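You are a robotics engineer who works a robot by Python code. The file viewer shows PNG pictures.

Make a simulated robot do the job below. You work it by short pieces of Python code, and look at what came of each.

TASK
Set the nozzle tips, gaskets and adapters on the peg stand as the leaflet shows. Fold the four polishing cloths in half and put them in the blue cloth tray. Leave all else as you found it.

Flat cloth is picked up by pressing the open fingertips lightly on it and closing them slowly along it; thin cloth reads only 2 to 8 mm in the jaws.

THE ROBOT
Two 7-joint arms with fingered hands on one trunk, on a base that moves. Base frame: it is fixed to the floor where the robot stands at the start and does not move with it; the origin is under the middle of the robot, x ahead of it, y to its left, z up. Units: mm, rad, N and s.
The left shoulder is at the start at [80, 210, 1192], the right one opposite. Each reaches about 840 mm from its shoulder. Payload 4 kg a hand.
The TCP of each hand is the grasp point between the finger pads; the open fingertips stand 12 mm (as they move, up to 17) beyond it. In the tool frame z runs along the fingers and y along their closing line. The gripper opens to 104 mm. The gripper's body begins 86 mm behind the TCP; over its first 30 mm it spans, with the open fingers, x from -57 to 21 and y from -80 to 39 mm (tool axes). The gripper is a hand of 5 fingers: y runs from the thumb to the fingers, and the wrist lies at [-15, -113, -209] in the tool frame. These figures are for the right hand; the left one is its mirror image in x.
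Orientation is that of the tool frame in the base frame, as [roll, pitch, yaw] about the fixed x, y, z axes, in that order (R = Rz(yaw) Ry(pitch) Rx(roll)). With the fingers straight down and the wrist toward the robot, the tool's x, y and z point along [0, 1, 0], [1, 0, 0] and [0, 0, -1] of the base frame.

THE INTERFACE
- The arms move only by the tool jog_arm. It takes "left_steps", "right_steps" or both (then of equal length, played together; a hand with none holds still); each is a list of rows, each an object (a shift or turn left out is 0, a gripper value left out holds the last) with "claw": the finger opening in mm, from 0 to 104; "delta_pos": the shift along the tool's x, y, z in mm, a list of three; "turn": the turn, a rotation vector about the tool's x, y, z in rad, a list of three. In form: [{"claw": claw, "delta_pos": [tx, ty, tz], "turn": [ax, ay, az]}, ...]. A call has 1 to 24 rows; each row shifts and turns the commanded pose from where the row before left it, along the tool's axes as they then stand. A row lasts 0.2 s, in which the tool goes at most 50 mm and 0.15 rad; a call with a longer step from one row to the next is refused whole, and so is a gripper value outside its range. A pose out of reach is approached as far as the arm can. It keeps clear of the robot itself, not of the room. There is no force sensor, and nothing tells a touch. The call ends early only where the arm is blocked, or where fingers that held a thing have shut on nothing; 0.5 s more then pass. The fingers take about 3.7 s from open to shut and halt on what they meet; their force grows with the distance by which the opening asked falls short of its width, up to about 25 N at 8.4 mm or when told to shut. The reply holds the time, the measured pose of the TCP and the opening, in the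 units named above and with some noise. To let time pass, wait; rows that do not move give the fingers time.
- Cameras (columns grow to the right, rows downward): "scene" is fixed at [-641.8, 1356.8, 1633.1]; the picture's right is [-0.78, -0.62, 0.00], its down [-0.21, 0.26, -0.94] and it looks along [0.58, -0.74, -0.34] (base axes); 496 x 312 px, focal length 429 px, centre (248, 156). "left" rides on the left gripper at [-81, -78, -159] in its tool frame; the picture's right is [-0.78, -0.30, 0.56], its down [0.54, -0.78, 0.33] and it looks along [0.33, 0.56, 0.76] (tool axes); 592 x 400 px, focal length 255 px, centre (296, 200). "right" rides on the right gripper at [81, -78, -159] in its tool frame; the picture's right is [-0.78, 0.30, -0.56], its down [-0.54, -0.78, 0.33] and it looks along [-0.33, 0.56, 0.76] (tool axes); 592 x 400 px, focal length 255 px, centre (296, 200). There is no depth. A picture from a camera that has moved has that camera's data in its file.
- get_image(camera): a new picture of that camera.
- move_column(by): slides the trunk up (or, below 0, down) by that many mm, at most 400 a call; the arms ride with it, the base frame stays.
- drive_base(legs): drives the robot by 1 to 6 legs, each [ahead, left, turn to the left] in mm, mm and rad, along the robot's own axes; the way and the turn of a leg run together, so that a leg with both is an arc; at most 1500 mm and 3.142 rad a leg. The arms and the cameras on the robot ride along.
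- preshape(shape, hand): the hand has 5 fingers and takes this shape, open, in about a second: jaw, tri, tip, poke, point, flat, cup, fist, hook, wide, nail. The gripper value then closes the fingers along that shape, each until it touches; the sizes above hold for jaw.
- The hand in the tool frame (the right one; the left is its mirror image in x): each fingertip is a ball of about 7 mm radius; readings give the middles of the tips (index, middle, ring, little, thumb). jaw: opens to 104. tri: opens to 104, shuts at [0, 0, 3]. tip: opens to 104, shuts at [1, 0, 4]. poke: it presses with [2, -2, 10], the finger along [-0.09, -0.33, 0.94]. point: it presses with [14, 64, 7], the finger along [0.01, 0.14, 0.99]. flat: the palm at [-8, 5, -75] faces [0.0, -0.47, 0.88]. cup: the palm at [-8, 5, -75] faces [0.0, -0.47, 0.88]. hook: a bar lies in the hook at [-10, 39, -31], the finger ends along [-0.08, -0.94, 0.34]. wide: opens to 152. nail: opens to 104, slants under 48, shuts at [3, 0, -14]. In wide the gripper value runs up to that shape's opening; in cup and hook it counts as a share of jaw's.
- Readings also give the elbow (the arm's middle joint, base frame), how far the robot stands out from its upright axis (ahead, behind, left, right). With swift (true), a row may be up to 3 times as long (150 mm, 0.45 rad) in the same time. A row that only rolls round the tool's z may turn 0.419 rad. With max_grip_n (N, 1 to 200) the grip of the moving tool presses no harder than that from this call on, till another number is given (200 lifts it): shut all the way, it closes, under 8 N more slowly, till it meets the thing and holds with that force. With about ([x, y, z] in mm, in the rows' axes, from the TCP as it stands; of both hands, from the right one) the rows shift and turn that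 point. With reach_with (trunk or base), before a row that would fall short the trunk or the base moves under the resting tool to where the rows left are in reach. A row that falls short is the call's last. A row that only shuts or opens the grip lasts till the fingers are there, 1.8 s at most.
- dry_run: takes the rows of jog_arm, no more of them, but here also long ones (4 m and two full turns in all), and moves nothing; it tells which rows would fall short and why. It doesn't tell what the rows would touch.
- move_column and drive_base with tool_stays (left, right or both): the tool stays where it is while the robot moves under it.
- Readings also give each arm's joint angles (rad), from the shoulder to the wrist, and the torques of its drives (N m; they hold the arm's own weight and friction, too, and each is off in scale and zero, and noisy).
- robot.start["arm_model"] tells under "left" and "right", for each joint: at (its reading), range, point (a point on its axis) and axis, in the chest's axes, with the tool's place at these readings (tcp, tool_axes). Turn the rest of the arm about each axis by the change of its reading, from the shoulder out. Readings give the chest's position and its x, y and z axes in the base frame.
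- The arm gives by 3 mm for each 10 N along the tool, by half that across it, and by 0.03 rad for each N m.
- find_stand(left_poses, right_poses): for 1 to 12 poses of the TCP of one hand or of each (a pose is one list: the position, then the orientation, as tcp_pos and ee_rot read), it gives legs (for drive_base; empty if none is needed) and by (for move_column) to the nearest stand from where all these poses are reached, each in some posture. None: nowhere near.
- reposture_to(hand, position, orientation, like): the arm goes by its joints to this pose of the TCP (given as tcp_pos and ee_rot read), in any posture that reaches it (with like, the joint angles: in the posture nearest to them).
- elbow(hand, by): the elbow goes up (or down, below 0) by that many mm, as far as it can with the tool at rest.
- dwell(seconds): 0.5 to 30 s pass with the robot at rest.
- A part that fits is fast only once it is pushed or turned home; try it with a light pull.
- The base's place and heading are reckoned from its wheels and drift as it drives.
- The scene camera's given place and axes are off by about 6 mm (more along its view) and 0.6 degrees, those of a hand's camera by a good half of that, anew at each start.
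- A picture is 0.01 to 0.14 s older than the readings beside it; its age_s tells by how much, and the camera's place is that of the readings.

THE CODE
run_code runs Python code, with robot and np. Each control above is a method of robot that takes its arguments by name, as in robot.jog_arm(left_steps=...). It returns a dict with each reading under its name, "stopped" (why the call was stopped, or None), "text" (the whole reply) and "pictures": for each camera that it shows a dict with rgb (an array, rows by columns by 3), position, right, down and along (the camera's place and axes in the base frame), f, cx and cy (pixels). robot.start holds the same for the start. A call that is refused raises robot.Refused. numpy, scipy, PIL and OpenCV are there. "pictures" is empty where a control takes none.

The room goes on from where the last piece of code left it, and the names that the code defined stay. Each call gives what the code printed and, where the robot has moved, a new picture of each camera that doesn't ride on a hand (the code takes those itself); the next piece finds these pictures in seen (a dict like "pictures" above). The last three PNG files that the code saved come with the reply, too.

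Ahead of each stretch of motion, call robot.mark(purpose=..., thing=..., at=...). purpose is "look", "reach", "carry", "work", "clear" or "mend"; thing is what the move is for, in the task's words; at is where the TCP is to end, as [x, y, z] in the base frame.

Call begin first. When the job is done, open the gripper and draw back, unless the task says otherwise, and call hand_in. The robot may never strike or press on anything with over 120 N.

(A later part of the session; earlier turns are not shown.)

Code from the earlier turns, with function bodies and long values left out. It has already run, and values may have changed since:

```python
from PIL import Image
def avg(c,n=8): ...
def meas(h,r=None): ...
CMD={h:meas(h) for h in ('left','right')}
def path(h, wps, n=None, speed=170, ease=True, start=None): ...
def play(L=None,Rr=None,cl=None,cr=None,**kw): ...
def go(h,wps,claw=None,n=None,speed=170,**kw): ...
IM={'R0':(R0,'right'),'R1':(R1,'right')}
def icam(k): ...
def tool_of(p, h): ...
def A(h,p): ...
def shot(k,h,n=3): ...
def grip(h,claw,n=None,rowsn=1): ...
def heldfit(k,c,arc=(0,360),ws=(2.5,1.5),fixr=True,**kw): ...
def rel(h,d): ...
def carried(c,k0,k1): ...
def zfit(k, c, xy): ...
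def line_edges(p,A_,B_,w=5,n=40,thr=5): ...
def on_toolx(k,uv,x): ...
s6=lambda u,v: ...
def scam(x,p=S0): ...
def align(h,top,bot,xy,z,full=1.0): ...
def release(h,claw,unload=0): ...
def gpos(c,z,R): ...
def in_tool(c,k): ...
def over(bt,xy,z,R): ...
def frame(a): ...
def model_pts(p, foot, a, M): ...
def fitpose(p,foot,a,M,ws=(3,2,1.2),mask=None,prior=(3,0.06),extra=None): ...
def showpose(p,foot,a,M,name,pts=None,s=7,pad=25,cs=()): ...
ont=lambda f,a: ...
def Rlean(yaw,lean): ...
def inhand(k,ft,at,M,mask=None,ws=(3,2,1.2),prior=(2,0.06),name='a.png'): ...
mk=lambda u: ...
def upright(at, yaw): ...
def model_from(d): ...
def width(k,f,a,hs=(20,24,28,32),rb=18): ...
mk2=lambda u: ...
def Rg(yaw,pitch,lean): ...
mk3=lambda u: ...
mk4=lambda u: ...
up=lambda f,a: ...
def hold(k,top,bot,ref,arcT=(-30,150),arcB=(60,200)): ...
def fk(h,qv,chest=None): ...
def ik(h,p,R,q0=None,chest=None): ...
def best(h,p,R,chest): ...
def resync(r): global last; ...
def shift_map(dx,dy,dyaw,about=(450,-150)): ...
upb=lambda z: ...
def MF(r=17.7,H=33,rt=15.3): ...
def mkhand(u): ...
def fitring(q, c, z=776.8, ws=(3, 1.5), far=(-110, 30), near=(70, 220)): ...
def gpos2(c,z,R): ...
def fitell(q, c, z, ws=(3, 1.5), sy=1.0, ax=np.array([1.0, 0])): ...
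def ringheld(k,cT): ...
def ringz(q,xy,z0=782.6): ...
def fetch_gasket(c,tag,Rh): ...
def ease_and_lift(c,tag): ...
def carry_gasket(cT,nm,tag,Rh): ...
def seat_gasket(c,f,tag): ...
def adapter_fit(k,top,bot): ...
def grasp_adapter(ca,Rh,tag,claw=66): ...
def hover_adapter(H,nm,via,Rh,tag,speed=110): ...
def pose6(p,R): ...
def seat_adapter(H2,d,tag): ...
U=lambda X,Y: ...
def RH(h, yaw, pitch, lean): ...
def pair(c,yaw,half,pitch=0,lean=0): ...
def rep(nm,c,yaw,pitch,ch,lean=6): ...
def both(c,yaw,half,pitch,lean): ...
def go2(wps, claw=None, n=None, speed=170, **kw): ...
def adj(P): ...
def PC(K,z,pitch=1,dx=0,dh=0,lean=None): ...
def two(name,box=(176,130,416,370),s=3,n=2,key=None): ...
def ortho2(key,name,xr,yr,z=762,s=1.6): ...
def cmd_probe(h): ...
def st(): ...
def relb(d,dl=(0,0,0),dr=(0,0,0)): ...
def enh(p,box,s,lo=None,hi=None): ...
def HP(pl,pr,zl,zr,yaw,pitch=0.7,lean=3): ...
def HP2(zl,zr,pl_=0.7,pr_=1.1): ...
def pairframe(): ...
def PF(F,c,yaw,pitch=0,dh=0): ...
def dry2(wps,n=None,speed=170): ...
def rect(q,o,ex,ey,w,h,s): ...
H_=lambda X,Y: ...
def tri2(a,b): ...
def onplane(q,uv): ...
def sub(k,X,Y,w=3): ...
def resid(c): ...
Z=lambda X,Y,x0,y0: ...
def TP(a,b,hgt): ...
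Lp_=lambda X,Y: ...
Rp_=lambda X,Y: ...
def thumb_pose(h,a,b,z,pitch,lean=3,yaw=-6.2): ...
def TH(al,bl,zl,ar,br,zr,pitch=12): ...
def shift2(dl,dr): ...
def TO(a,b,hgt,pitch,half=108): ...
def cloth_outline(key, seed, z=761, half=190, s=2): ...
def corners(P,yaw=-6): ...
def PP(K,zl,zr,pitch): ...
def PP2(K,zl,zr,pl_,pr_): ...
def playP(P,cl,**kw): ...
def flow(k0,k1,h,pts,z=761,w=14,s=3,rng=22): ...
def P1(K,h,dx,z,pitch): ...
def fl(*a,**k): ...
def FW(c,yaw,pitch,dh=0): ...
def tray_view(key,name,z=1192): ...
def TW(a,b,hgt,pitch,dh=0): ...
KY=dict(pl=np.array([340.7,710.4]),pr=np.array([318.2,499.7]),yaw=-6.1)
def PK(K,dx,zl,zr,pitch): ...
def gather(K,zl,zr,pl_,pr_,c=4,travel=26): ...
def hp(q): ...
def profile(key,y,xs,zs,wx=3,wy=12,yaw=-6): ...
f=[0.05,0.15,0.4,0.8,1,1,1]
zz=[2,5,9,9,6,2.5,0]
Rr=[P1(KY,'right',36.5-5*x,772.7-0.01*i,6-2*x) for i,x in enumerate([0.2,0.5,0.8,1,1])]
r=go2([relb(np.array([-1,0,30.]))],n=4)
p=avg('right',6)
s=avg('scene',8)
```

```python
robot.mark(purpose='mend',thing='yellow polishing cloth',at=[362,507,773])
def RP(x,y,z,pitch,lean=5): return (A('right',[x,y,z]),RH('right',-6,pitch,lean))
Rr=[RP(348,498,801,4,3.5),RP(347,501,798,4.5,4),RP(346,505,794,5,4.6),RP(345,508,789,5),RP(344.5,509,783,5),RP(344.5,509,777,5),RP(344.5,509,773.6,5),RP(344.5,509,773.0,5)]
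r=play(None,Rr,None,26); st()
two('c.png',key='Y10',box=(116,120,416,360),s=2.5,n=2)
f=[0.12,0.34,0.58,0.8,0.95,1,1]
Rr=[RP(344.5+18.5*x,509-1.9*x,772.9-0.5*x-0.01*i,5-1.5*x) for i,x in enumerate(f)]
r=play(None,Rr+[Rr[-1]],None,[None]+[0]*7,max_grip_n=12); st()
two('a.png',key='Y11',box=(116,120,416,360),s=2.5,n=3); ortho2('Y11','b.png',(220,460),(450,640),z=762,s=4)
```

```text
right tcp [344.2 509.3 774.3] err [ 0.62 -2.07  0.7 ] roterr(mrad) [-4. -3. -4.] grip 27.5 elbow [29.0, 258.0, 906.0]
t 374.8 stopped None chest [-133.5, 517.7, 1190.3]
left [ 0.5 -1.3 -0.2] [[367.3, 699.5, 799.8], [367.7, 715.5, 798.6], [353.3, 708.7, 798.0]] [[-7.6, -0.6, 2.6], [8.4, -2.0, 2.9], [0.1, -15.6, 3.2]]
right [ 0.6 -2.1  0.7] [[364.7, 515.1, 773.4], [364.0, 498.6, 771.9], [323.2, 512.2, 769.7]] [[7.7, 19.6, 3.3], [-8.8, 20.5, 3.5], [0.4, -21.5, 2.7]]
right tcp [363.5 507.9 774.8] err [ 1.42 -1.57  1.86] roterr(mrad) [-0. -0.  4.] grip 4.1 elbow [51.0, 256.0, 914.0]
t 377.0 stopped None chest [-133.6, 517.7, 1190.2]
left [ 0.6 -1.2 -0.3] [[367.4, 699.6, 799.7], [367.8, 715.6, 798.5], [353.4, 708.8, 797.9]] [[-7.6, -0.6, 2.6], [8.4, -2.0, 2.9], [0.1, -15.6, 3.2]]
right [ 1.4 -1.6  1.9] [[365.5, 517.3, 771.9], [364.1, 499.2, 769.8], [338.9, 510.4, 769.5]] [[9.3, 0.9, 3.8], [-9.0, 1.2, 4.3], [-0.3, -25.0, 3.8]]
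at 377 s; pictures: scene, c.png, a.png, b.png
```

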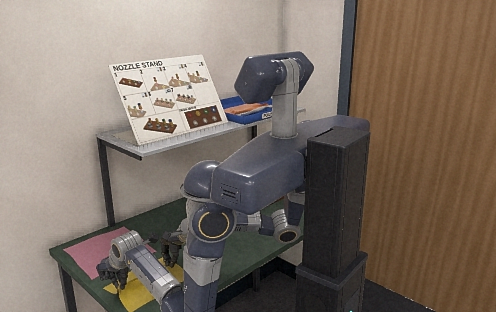

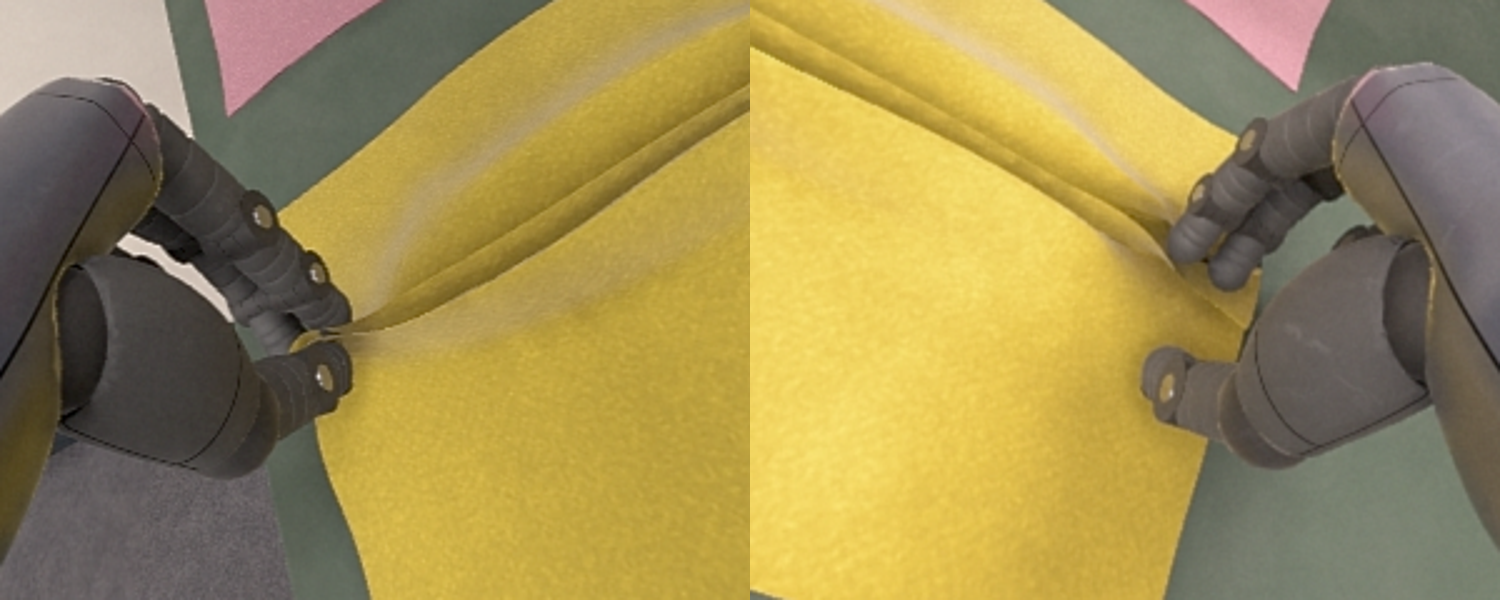

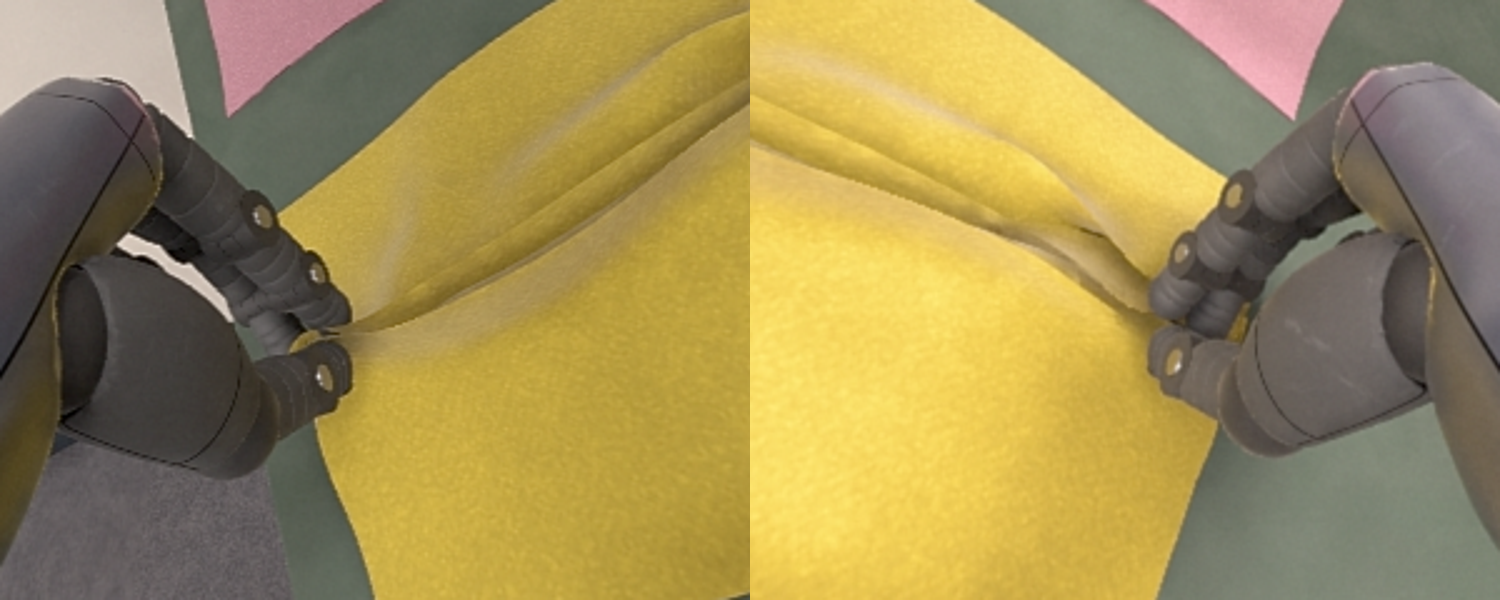

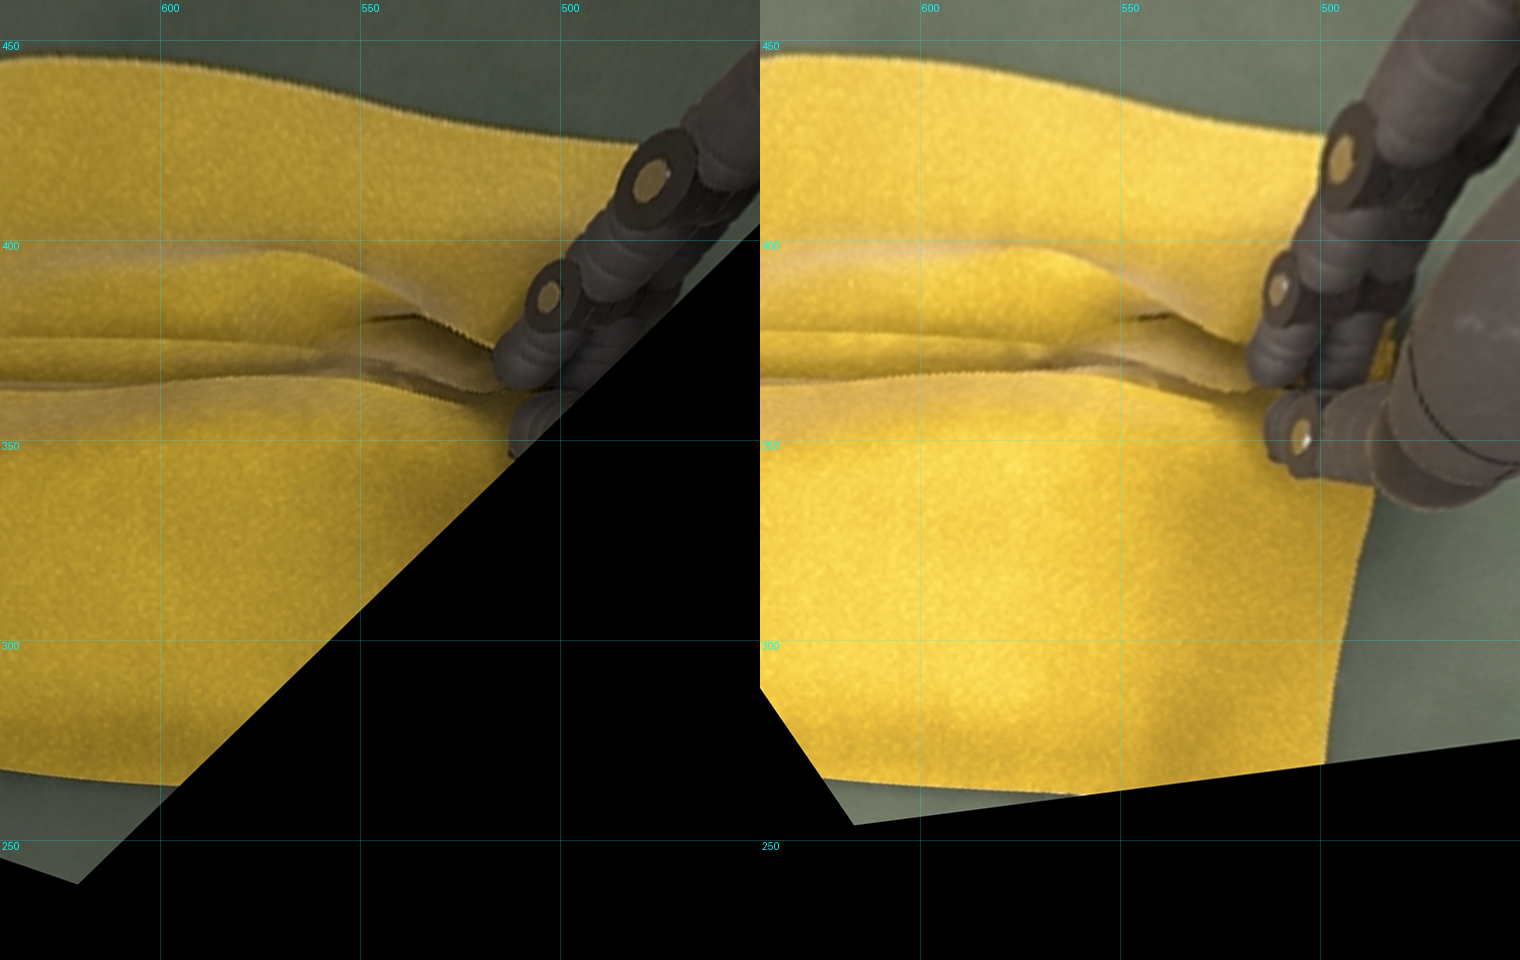

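```python
r=go('right',[(A('right',[362,504,801]),RH('right',-6,3.5,6))],n=4); st()
if r['stopped']:
    for h in ('left','right'): CMD[h]=(cmd_probe(h)+[0.3,0.3,0.3],meas(h)[1])
two('a.png',key='Y12',box=(56,60,416,400),s=2,n=3)
s=avg('scene',8); Image.fromarray((255*(s['rgb']/255.)**0.75).astype(np.uint8)).crop((90,215,210,312)).resize((1200,970),Image.LANCZOS).save('c.png')
```

```text
right tcp [362.5 504.4 800.9] err [ 1.42 -1.97 -0.7 ] roterr(mrad) [-6. -2. -1.] grip 0.0 elbow [56.0, 252.0, 916.0]
t 378.9 stopped stopped in row 4 (right hand): the held thing left the tool; the commanded pose is now the measured one chest [-133.0, 517.6, 1189.7]
time_s: 378.9
left_tcp_pos: [368.8, 707.1, 802.0]
left_ee_rot: [3.091, 0.052, 1.46]
left_grip_width: 0.0
left_shape: tri
left_fingertips: [[-7.6, -0.6, 2.6], [8.4, -2.0, 2.9], [25.8, -4.8, -66.0], [36.8, -6.6, -69.4], [0.1, -15.6, 3.2]]
left_joint angles: [0.869, 0.22, -0.918, 1.752, 0.234, -1.183, 0.005]
left_joint torques: [0.51, 4.75, 2.15, 6.16, 0.0, 0.98, -0.02]
left_elbow: [-31.0, 778.0, 894.0]
right_tcp_pos: [362.5, 504.4, 800.9]
right_ee_rot: [3.078, -0.099, 1.472]
right_grip_width: 0.0
right_shape: tri
right_fingertips: [[8.4, 1.0, 2.9], [-9.2, -3.2, 0.7], [-25.2, -5.0, -65.3], [-37.4, -5.8, -71.4], [1.2, -7.2, 2.4]]
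right_joint angles: [0.297, 0.454, -1.136, 1.614, -0.126, -1.325, 1.031]
right_joint torques: [0.12, 5.46, 2.57, 3.71, -0.94, 0.28, 0.08]
right_elbow: [56.0, 252.0, 916.0]
right joints allow a turn about the tool's z of: [1.396, -3.665]
trunk travel left (down, up): [-565.0, 275.0]
robot x, y, heading: [-133.4, 518.8, -0.002]
stands out: [540.0, 270.0, 310.0, 330.0]
chest position: [-133.0, 517.6, 1189.7]
chest axes: [[1.0, -0.0064, -0.0021], [0.0064, 1.0, -0.0003], [0.0021, 0.0003, 1.0]]
stopped in row 4 (right hand): the held thing left the tool; the commanded pose is now the measured one
left [ 0.7 -1.3 -0.2] [[367.5, 699.5, 799.8], [367.9, 715.5, 798.6], [353.5, 708.7, 798.0]] [[-7.6, -0.6, 2.6], [8.4, -2.0, 2.9], [0.1, -15.6, 3.2]]
right [ 1.4 -2.  -0.7] [[364.5, 512.9, 798.9], [358.5, 495.7, 799.1], [355.6, 506.6, 798.2]] [[8.4, 1.0, 2.9], [-9.2, -3.2, 0.7], [1.2, -7.2, 2.4]]
at 379 s; pictures: scene, a.png, c.png
```

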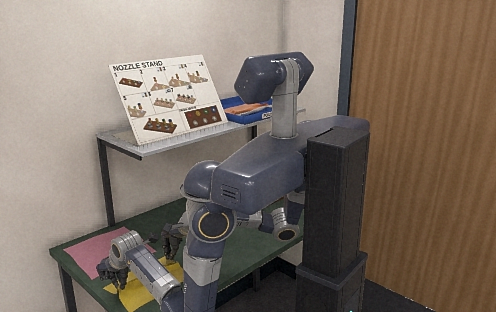

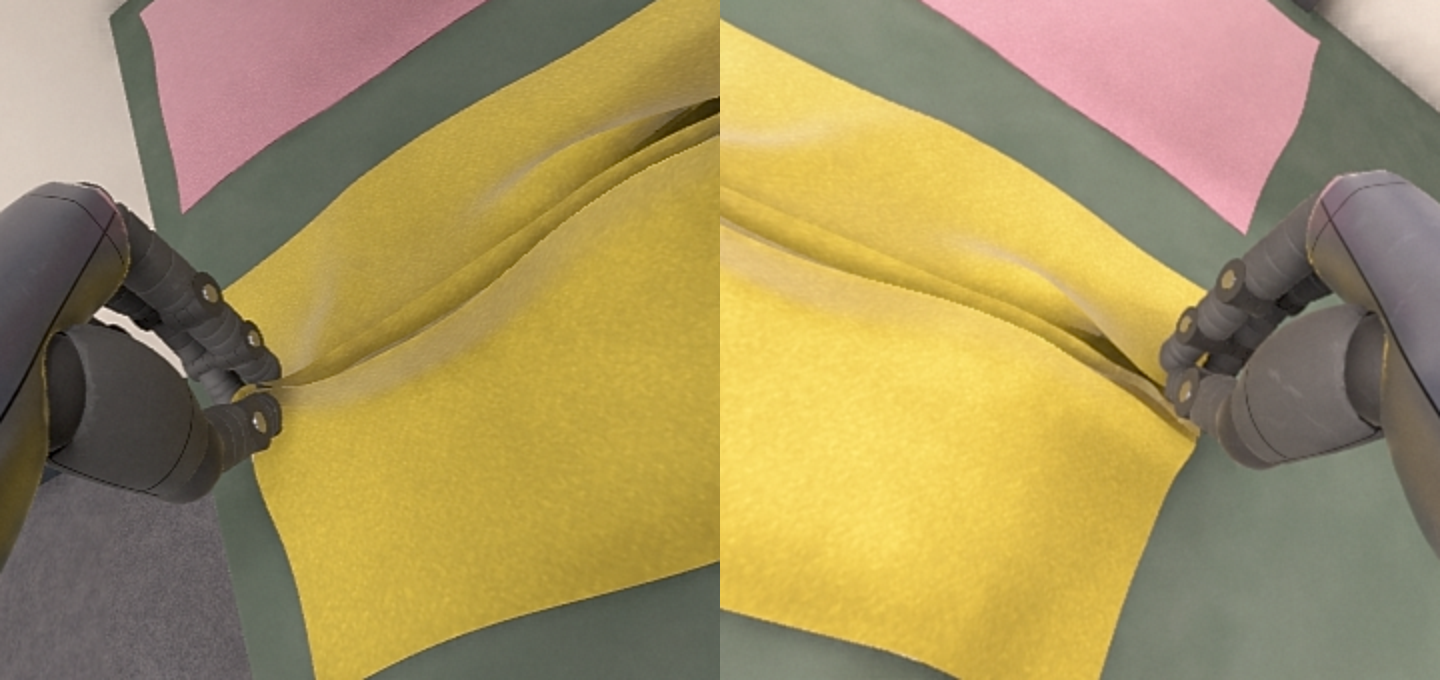

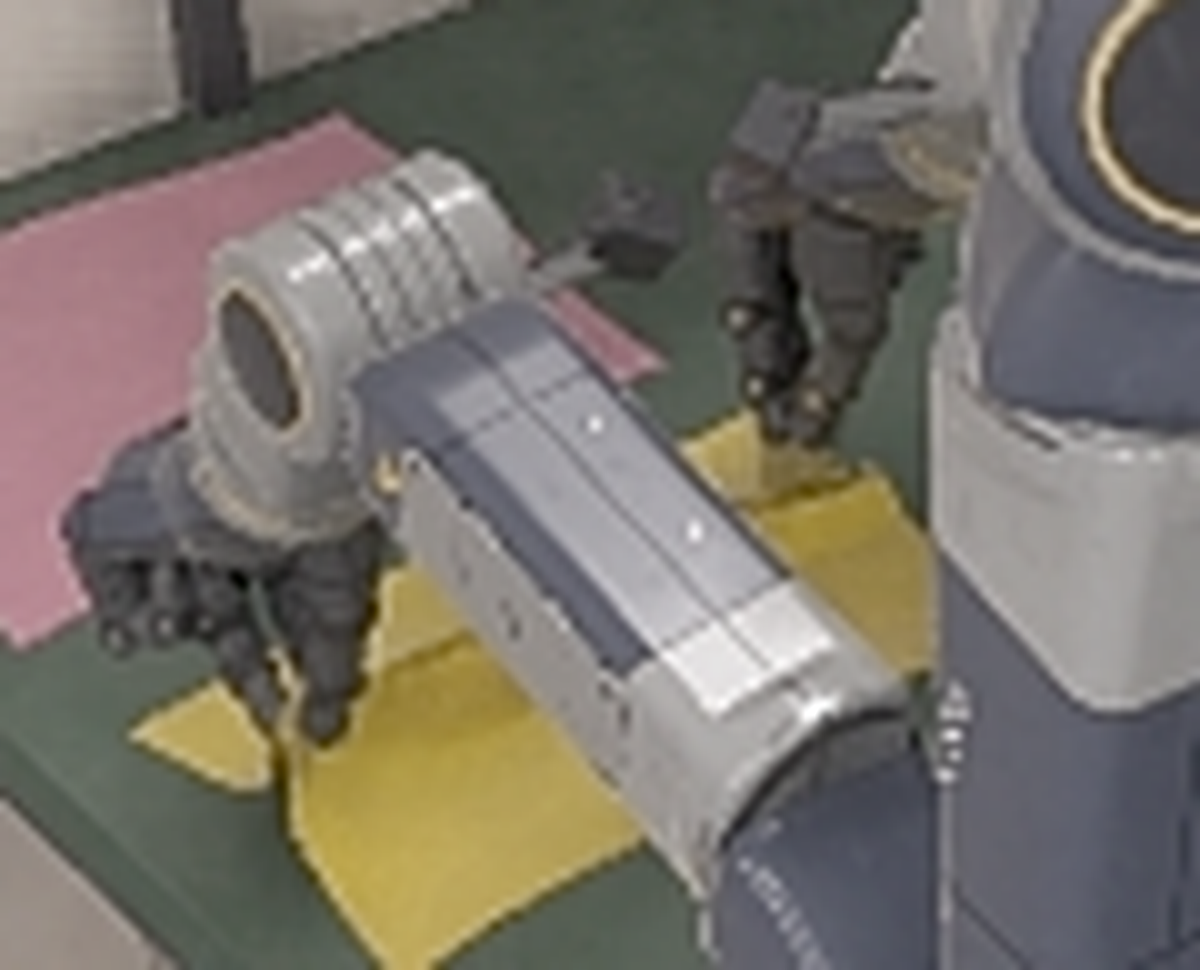

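```python
shot('Y12l','left',14); shot('Y12r','right',14)
ortho2('Y12','b.png',(220,460),(450,640),z=770,s=4)
for y in (510,525,540,560,600): print(y,profile('Y12',y,np.arange(334,412,4),np.arange(757,800,1.),wx=2,wy=8))
enh(IM['Y12r'][0],(170,170,330,330),6,60,255).save('a.png')
enh(IM['Y12l'][0],(452,40,592,180),7,30,220).save('c.png')
```

```text
510 [(334, 758.0, 0.0), (338, 763.0, 0.13), (342, 763.0, 0.53), (346, 765.0, 0.3), (350, 770.0, 0.63), (354, 768.0, 0.82), (358, 776.0, 0.88), (362, 773.0, 0.85), (366, 770.0, 0.93), (370, 767.0, 0.8), (374, 764.0, 0.37), (378, 768.0, 0.22), (382, 765.0, 0.2), (386, 780.0, 0.39), (390, 799.0, 0.65), (394, 797.0, 0.67), (398, 794.0, 0.51), (402, 767.0, 0.42), (406, 788.0, 0.38), (410, 761.0, 0.57)]
525 [(334, 760.0, 0.59), (338, 761.0, 0.7), (342, 762.0, 0.7), (346, 763.0, 0.76), (350, 775.0, 0.74), (354, 772.0, 0.94), (358, 771.0, 0.93), (362, 767.0, 0.8), (366, 772.0, 0.84), (370, 771.0, 0.91), (374, 772.0, 0.96), (378, 769.0, 0.9), (382, 764.0, 0.71), (386, 765.0, 0.62), (390, 764.0, 0.61), (394, 763.0, 0.69), (398, 762.0, 0.71), (402, 762.0, 0.74), (406, 761.0, 0.8), (410, 762.0, 0.78)]
540 [(334, 761.0, 0.82), (338, 760.0, 0.86), (342, 760.0, 0.55), (346, 762.0, 0.76), (350, 765.0, 0.73), (354, 778.0, 0.84), (358, 775.0, 0.89), (362, 777.0, 0.92), (366, 775.0, 0.94), (370, 771.0, 0.87), (374, 773.0, 0.91), (378, 773.0, 0.94), (382, 771.0, 0.85), (386, 766.0, 0.74), (390, 764.0, 0.62), (394, 763.0, 0.68), (398, 762.0, 0.69), (402, 761.0, 0.66), (406, 762.0, 0.79), (410, 761.0, 0.86)]
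560 [(334, 761.0, 0.83), (338, 761.0, 0.83), (342, 762.0, 0.84), (346, 763.0, 0.83), (350, 766.0, 0.65), (354, 769.0, 0.57), (358, 780.0, 0.62), (362, 795.0, 0.57), (366, 780.0, 0.61), (370, 777.0, 0.7), (374, 770.0, 0.63), (378, 770.0, 0.62), (382, 779.0, 0.27), (386, 775.0, 0.38), (390, 795.0, 0.3), (394, 765.0, 0.57), (398, 761.0, 0.83), (402, 761.0, 0.8), (406, 761.0, 0.74), (410, 762.0, 0.8)]
600 [(334, 761.0, 0.89), (338, 762.0, 0.86), (342, 763.0, 0.83), (346, 764.0, 0.8), (350, 797.0, 0.93), (354, 792.0, 0.87), (358, 790.0, 0.77), (362, 782.0, 0.83), (366, 782.0, 0.81), (370, 765.0, 0.78), (374, 757.0, 0.75), (378, 760.0, 0.72), (382, 770.0, 0.4), (386, 767.0, 0.33), (390, 765.0, 0.52), (394, 764.0, 0.57), (398, 763.0, 0.72), (402, 762.0, 0.87), (406, 761.0, 0.88), (410, 761.0, 0.78)]
at 379 s; pictures: b.png, a.png, c.png
```

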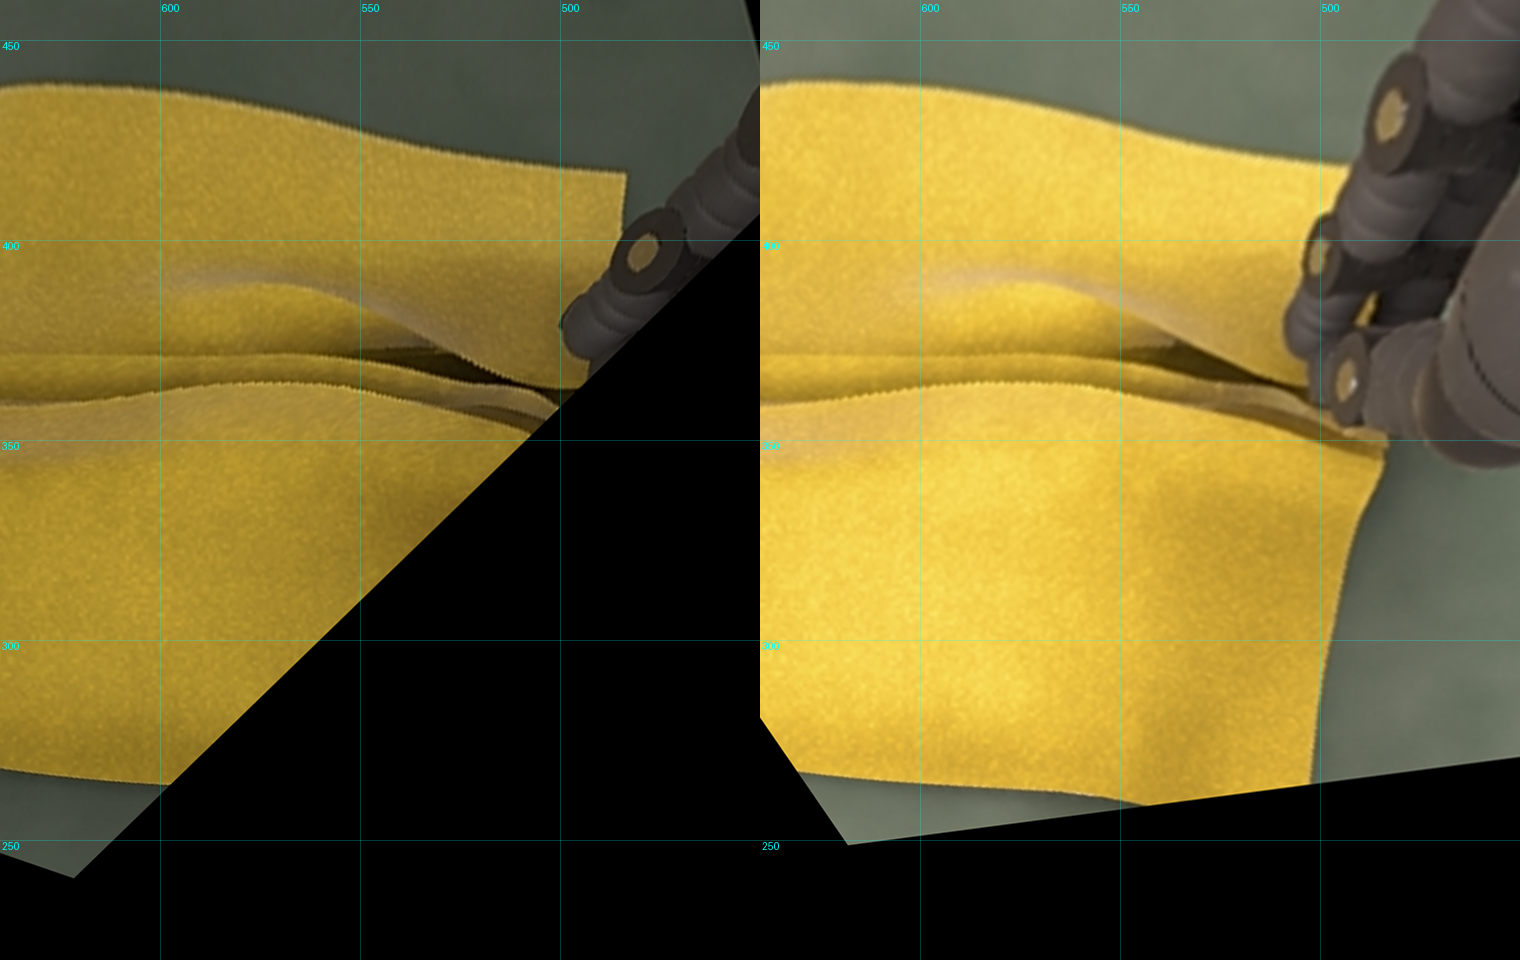

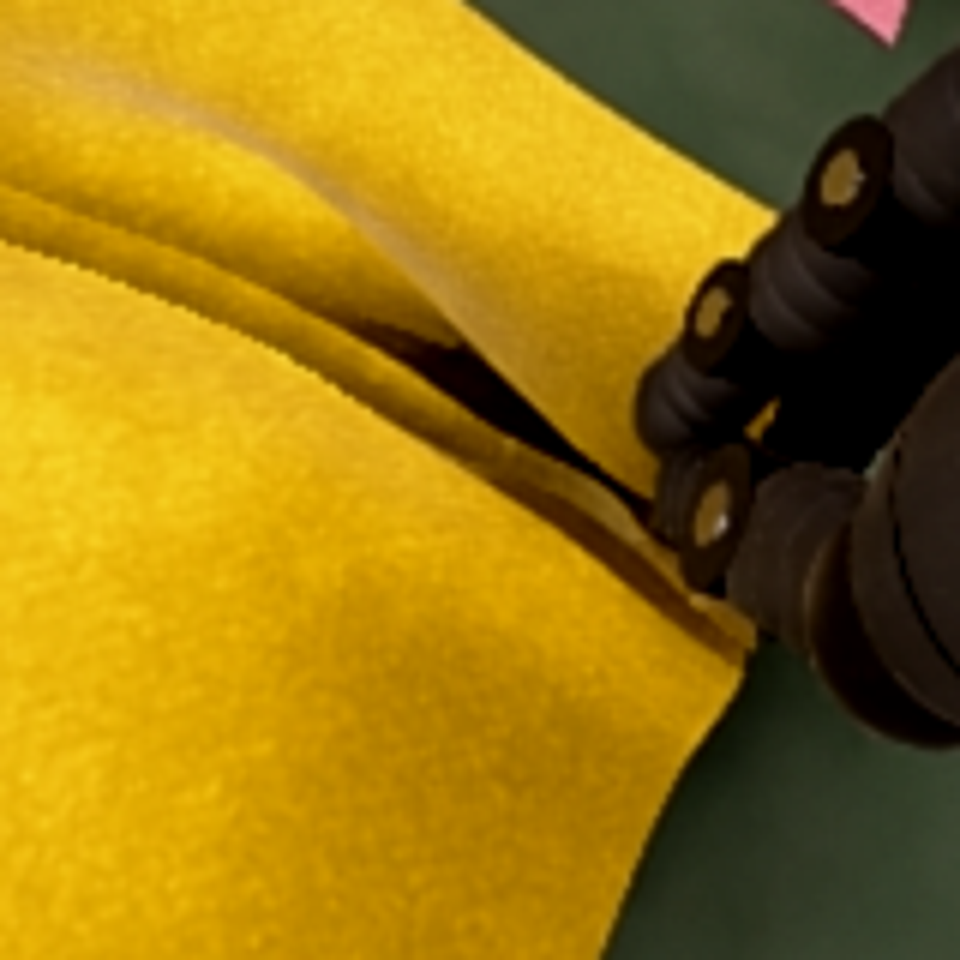

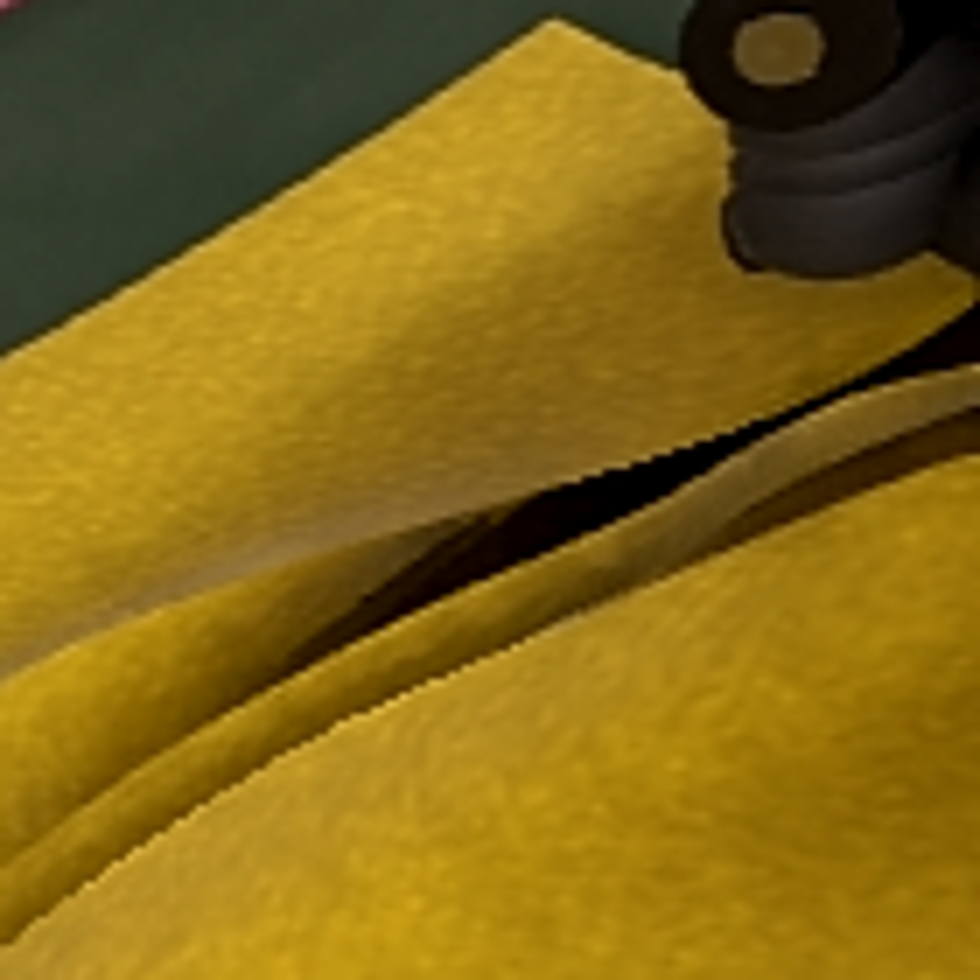

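```python
st()
```

```text
left [-0.5 -1.1  0.2] [[367.5, 699.5, 799.8], [367.9, 715.5, 798.6], [353.5, 708.7, 798.0]] [[-7.6, -0.6, 2.6], [8.4, -2.0, 2.9], [0.1, -15.6, 3.2]]
right [ 0.2 -0.6  0. ] [[364.5, 512.9, 798.9], [358.5, 495.7, 799.1], [355.6, 506.6, 798.2]] [[8.4, 1.0, 2.9], [-9.2, -3.2, 0.7], [1.2, -7.2, 2.4]]
at 379 s; pictures: none, as the robot has not moved
```

```python
shot('z0l','left',4); shot('z0r','right',4)
ims=[Image.fromarray((255*(IM['z0'+k][0]['rgb']/255.)**0.8).astype(np.uint8)).resize((1184,800),Image.BICUBIC) for k in 'lr']
ims[0].save('a.png'); ims[1].save('b.png')
ortho2('z0','c.png',(220,470),(440,780),z=764,s=2.4)
print(KY)
```

```text
{'pl': array([340.7, 710.4]), 'pr': array([318.2, 499.7]), 'yaw': -6.1}
at 379 s; pictures: a.png, b.png, c.png
```

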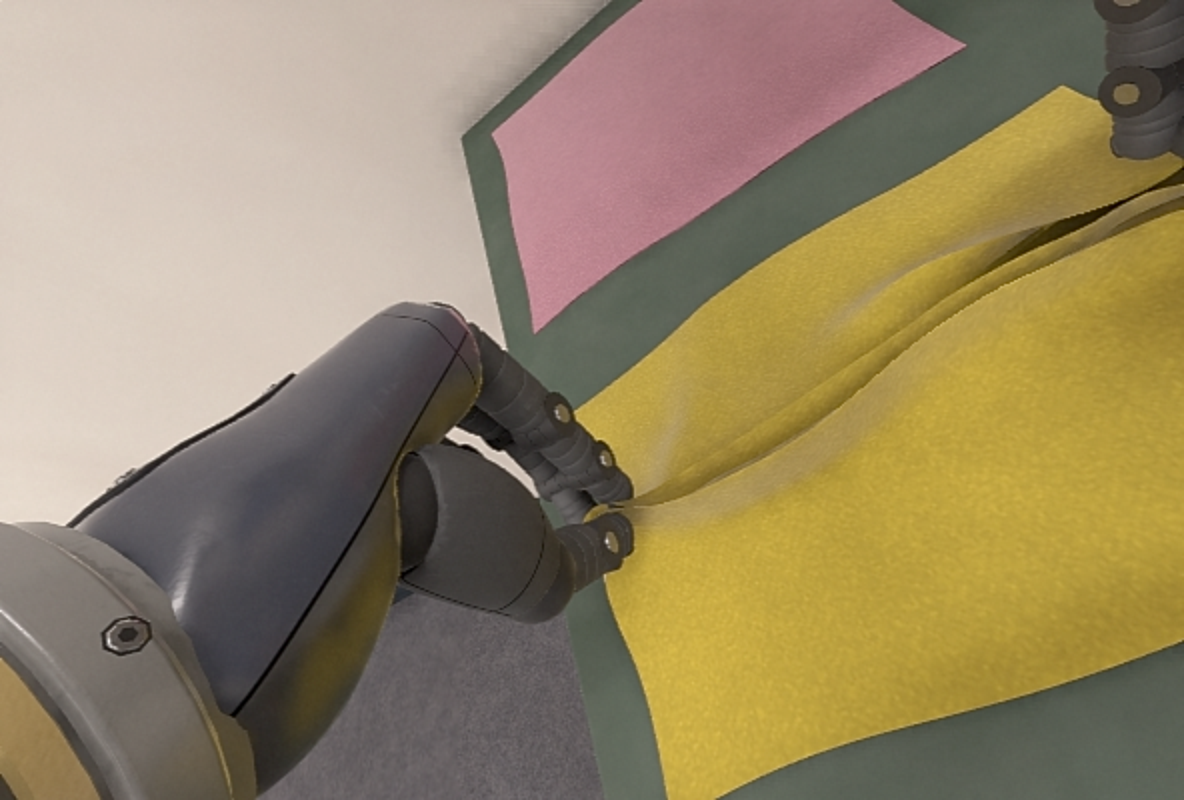

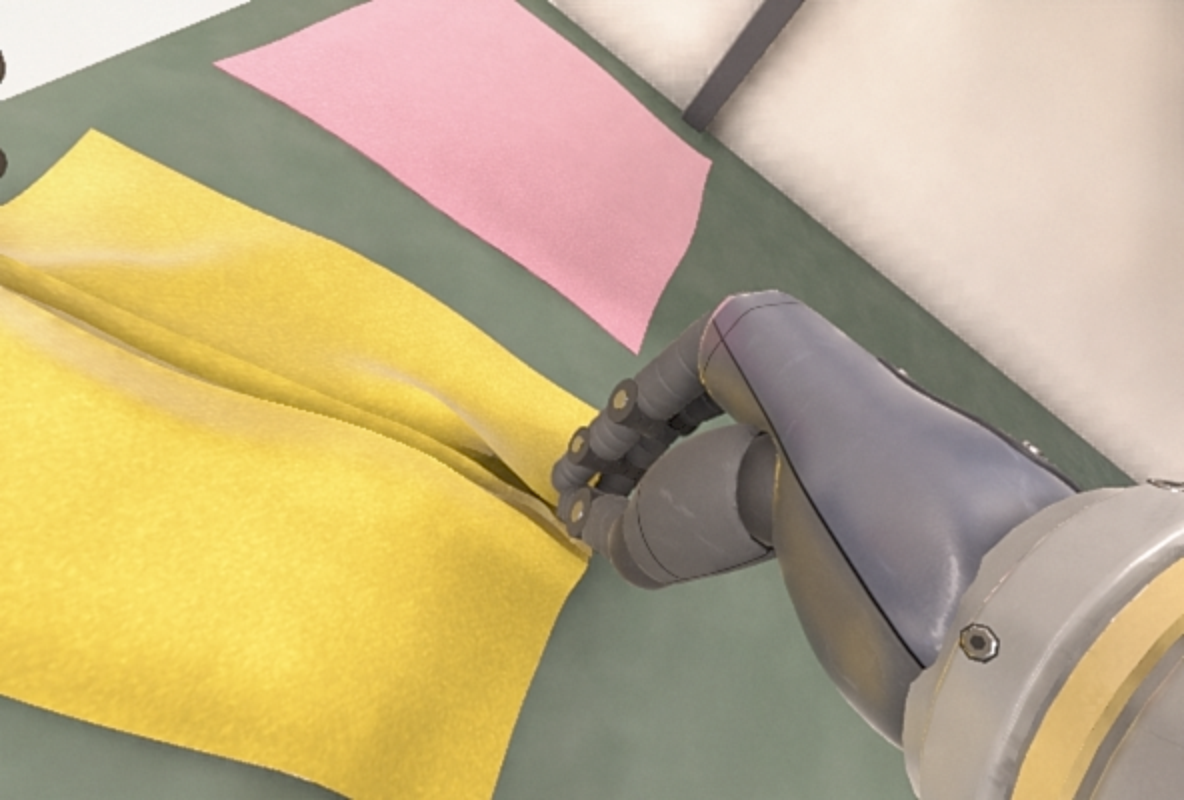

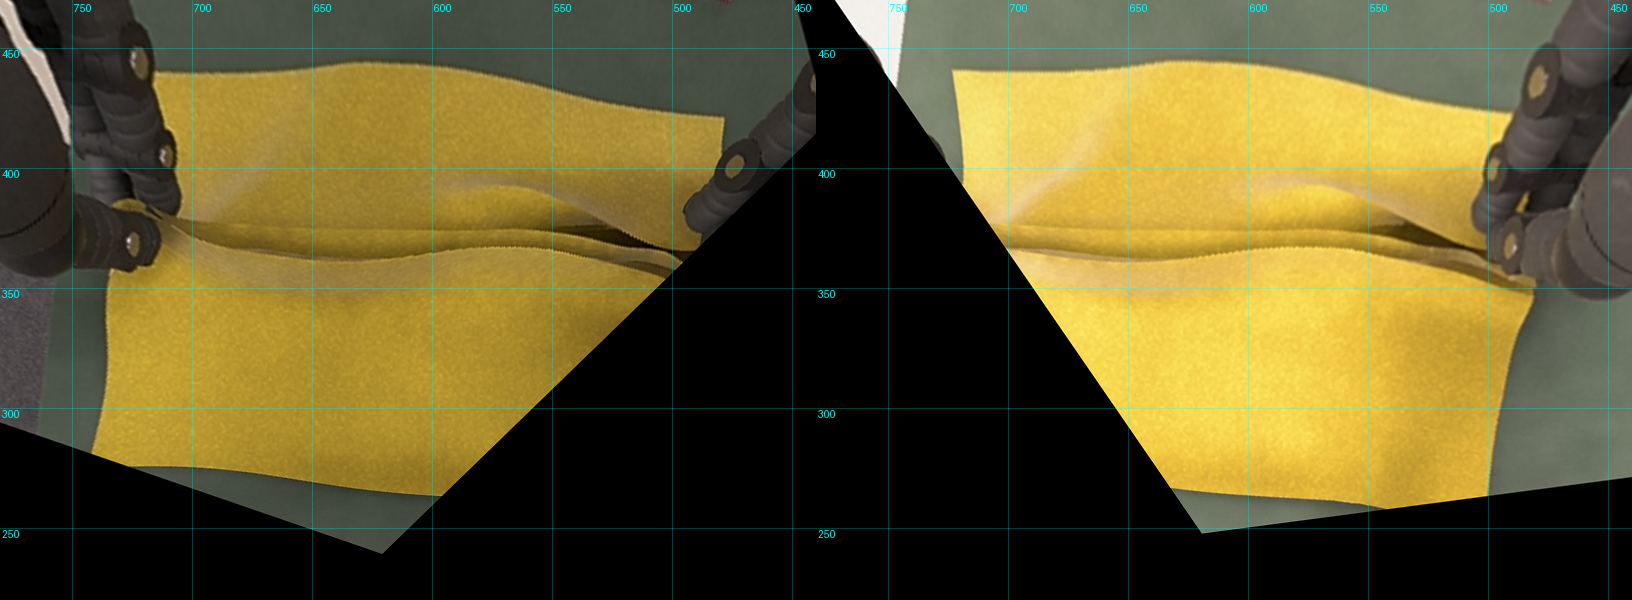

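```python
pl=CMD['left'][0].copy()
W={'left':(pl+[0,-10,58],RH('left',-6,3,8)),'right':(np.array([358.,508,814]),RH('right',-6,2,9))}
print(dry2([W],7,170))
robot.mark(purpose='mend',thing='yellow polishing cloth',at=W['right'][0].round().tolist())
L=path('left',[W['left']],7); Rr=path('right',[W['right']],7)
r=play(L,Rr,None,[None,56,56,56,56,56,56])
st()
shot('z1l','left',4); shot('z1r','right',4)
ims=[Image.fromarray((255*(IM['z1'+k][0]['rgb']/255.)**0.8).astype(np.uint8)).resize((1184,800),Image.BICUBIC) for k in 'lr']
ims[0].save('a.png'); ims[1].save('b.png')
ortho2('z1','c.png',(220,470),(440,780),z=764,s=2.4)
```

```text
7 every row is in reach

True
left tcp [368.2 697.7 859.3] err [-1.09 -0.48 -0.55] roterr(mrad) [-5.  4.  2.] grip 0.0 elbow [-5.0, 801.0, 903.0]
right tcp [358.4 507.6 814. ] err [ 0.4 -0.4  0. ] roterr(mrad) [-4. -2. -2.] grip 56.0 elbow [54.0, 252.0, 916.0]
t 381.4 stopped None chest [-132.8, 517.7, 1189.7]
left [-1.1 -0.5 -0.5] [[366.9, 689.9, 857.8], [367.2, 705.7, 855.1], [352.8, 698.9, 855.4]] [[-7.6, -0.6, 2.6], [8.4, -2.0, 2.9], [0.1, -15.6, 3.2]]
right [ 0.4 -0.4  0. ] [[394.3, 512.9, 812.6], [392.5, 497.1, 809.9], [323.6, 512.9, 809.6]] [[8.6, 35.1, 4.1], [-7.6, 34.9, 4.3], [1.1, -35.3, 3.3]]
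at 381 s; pictures: scene, a.png, b.png, c.png
```

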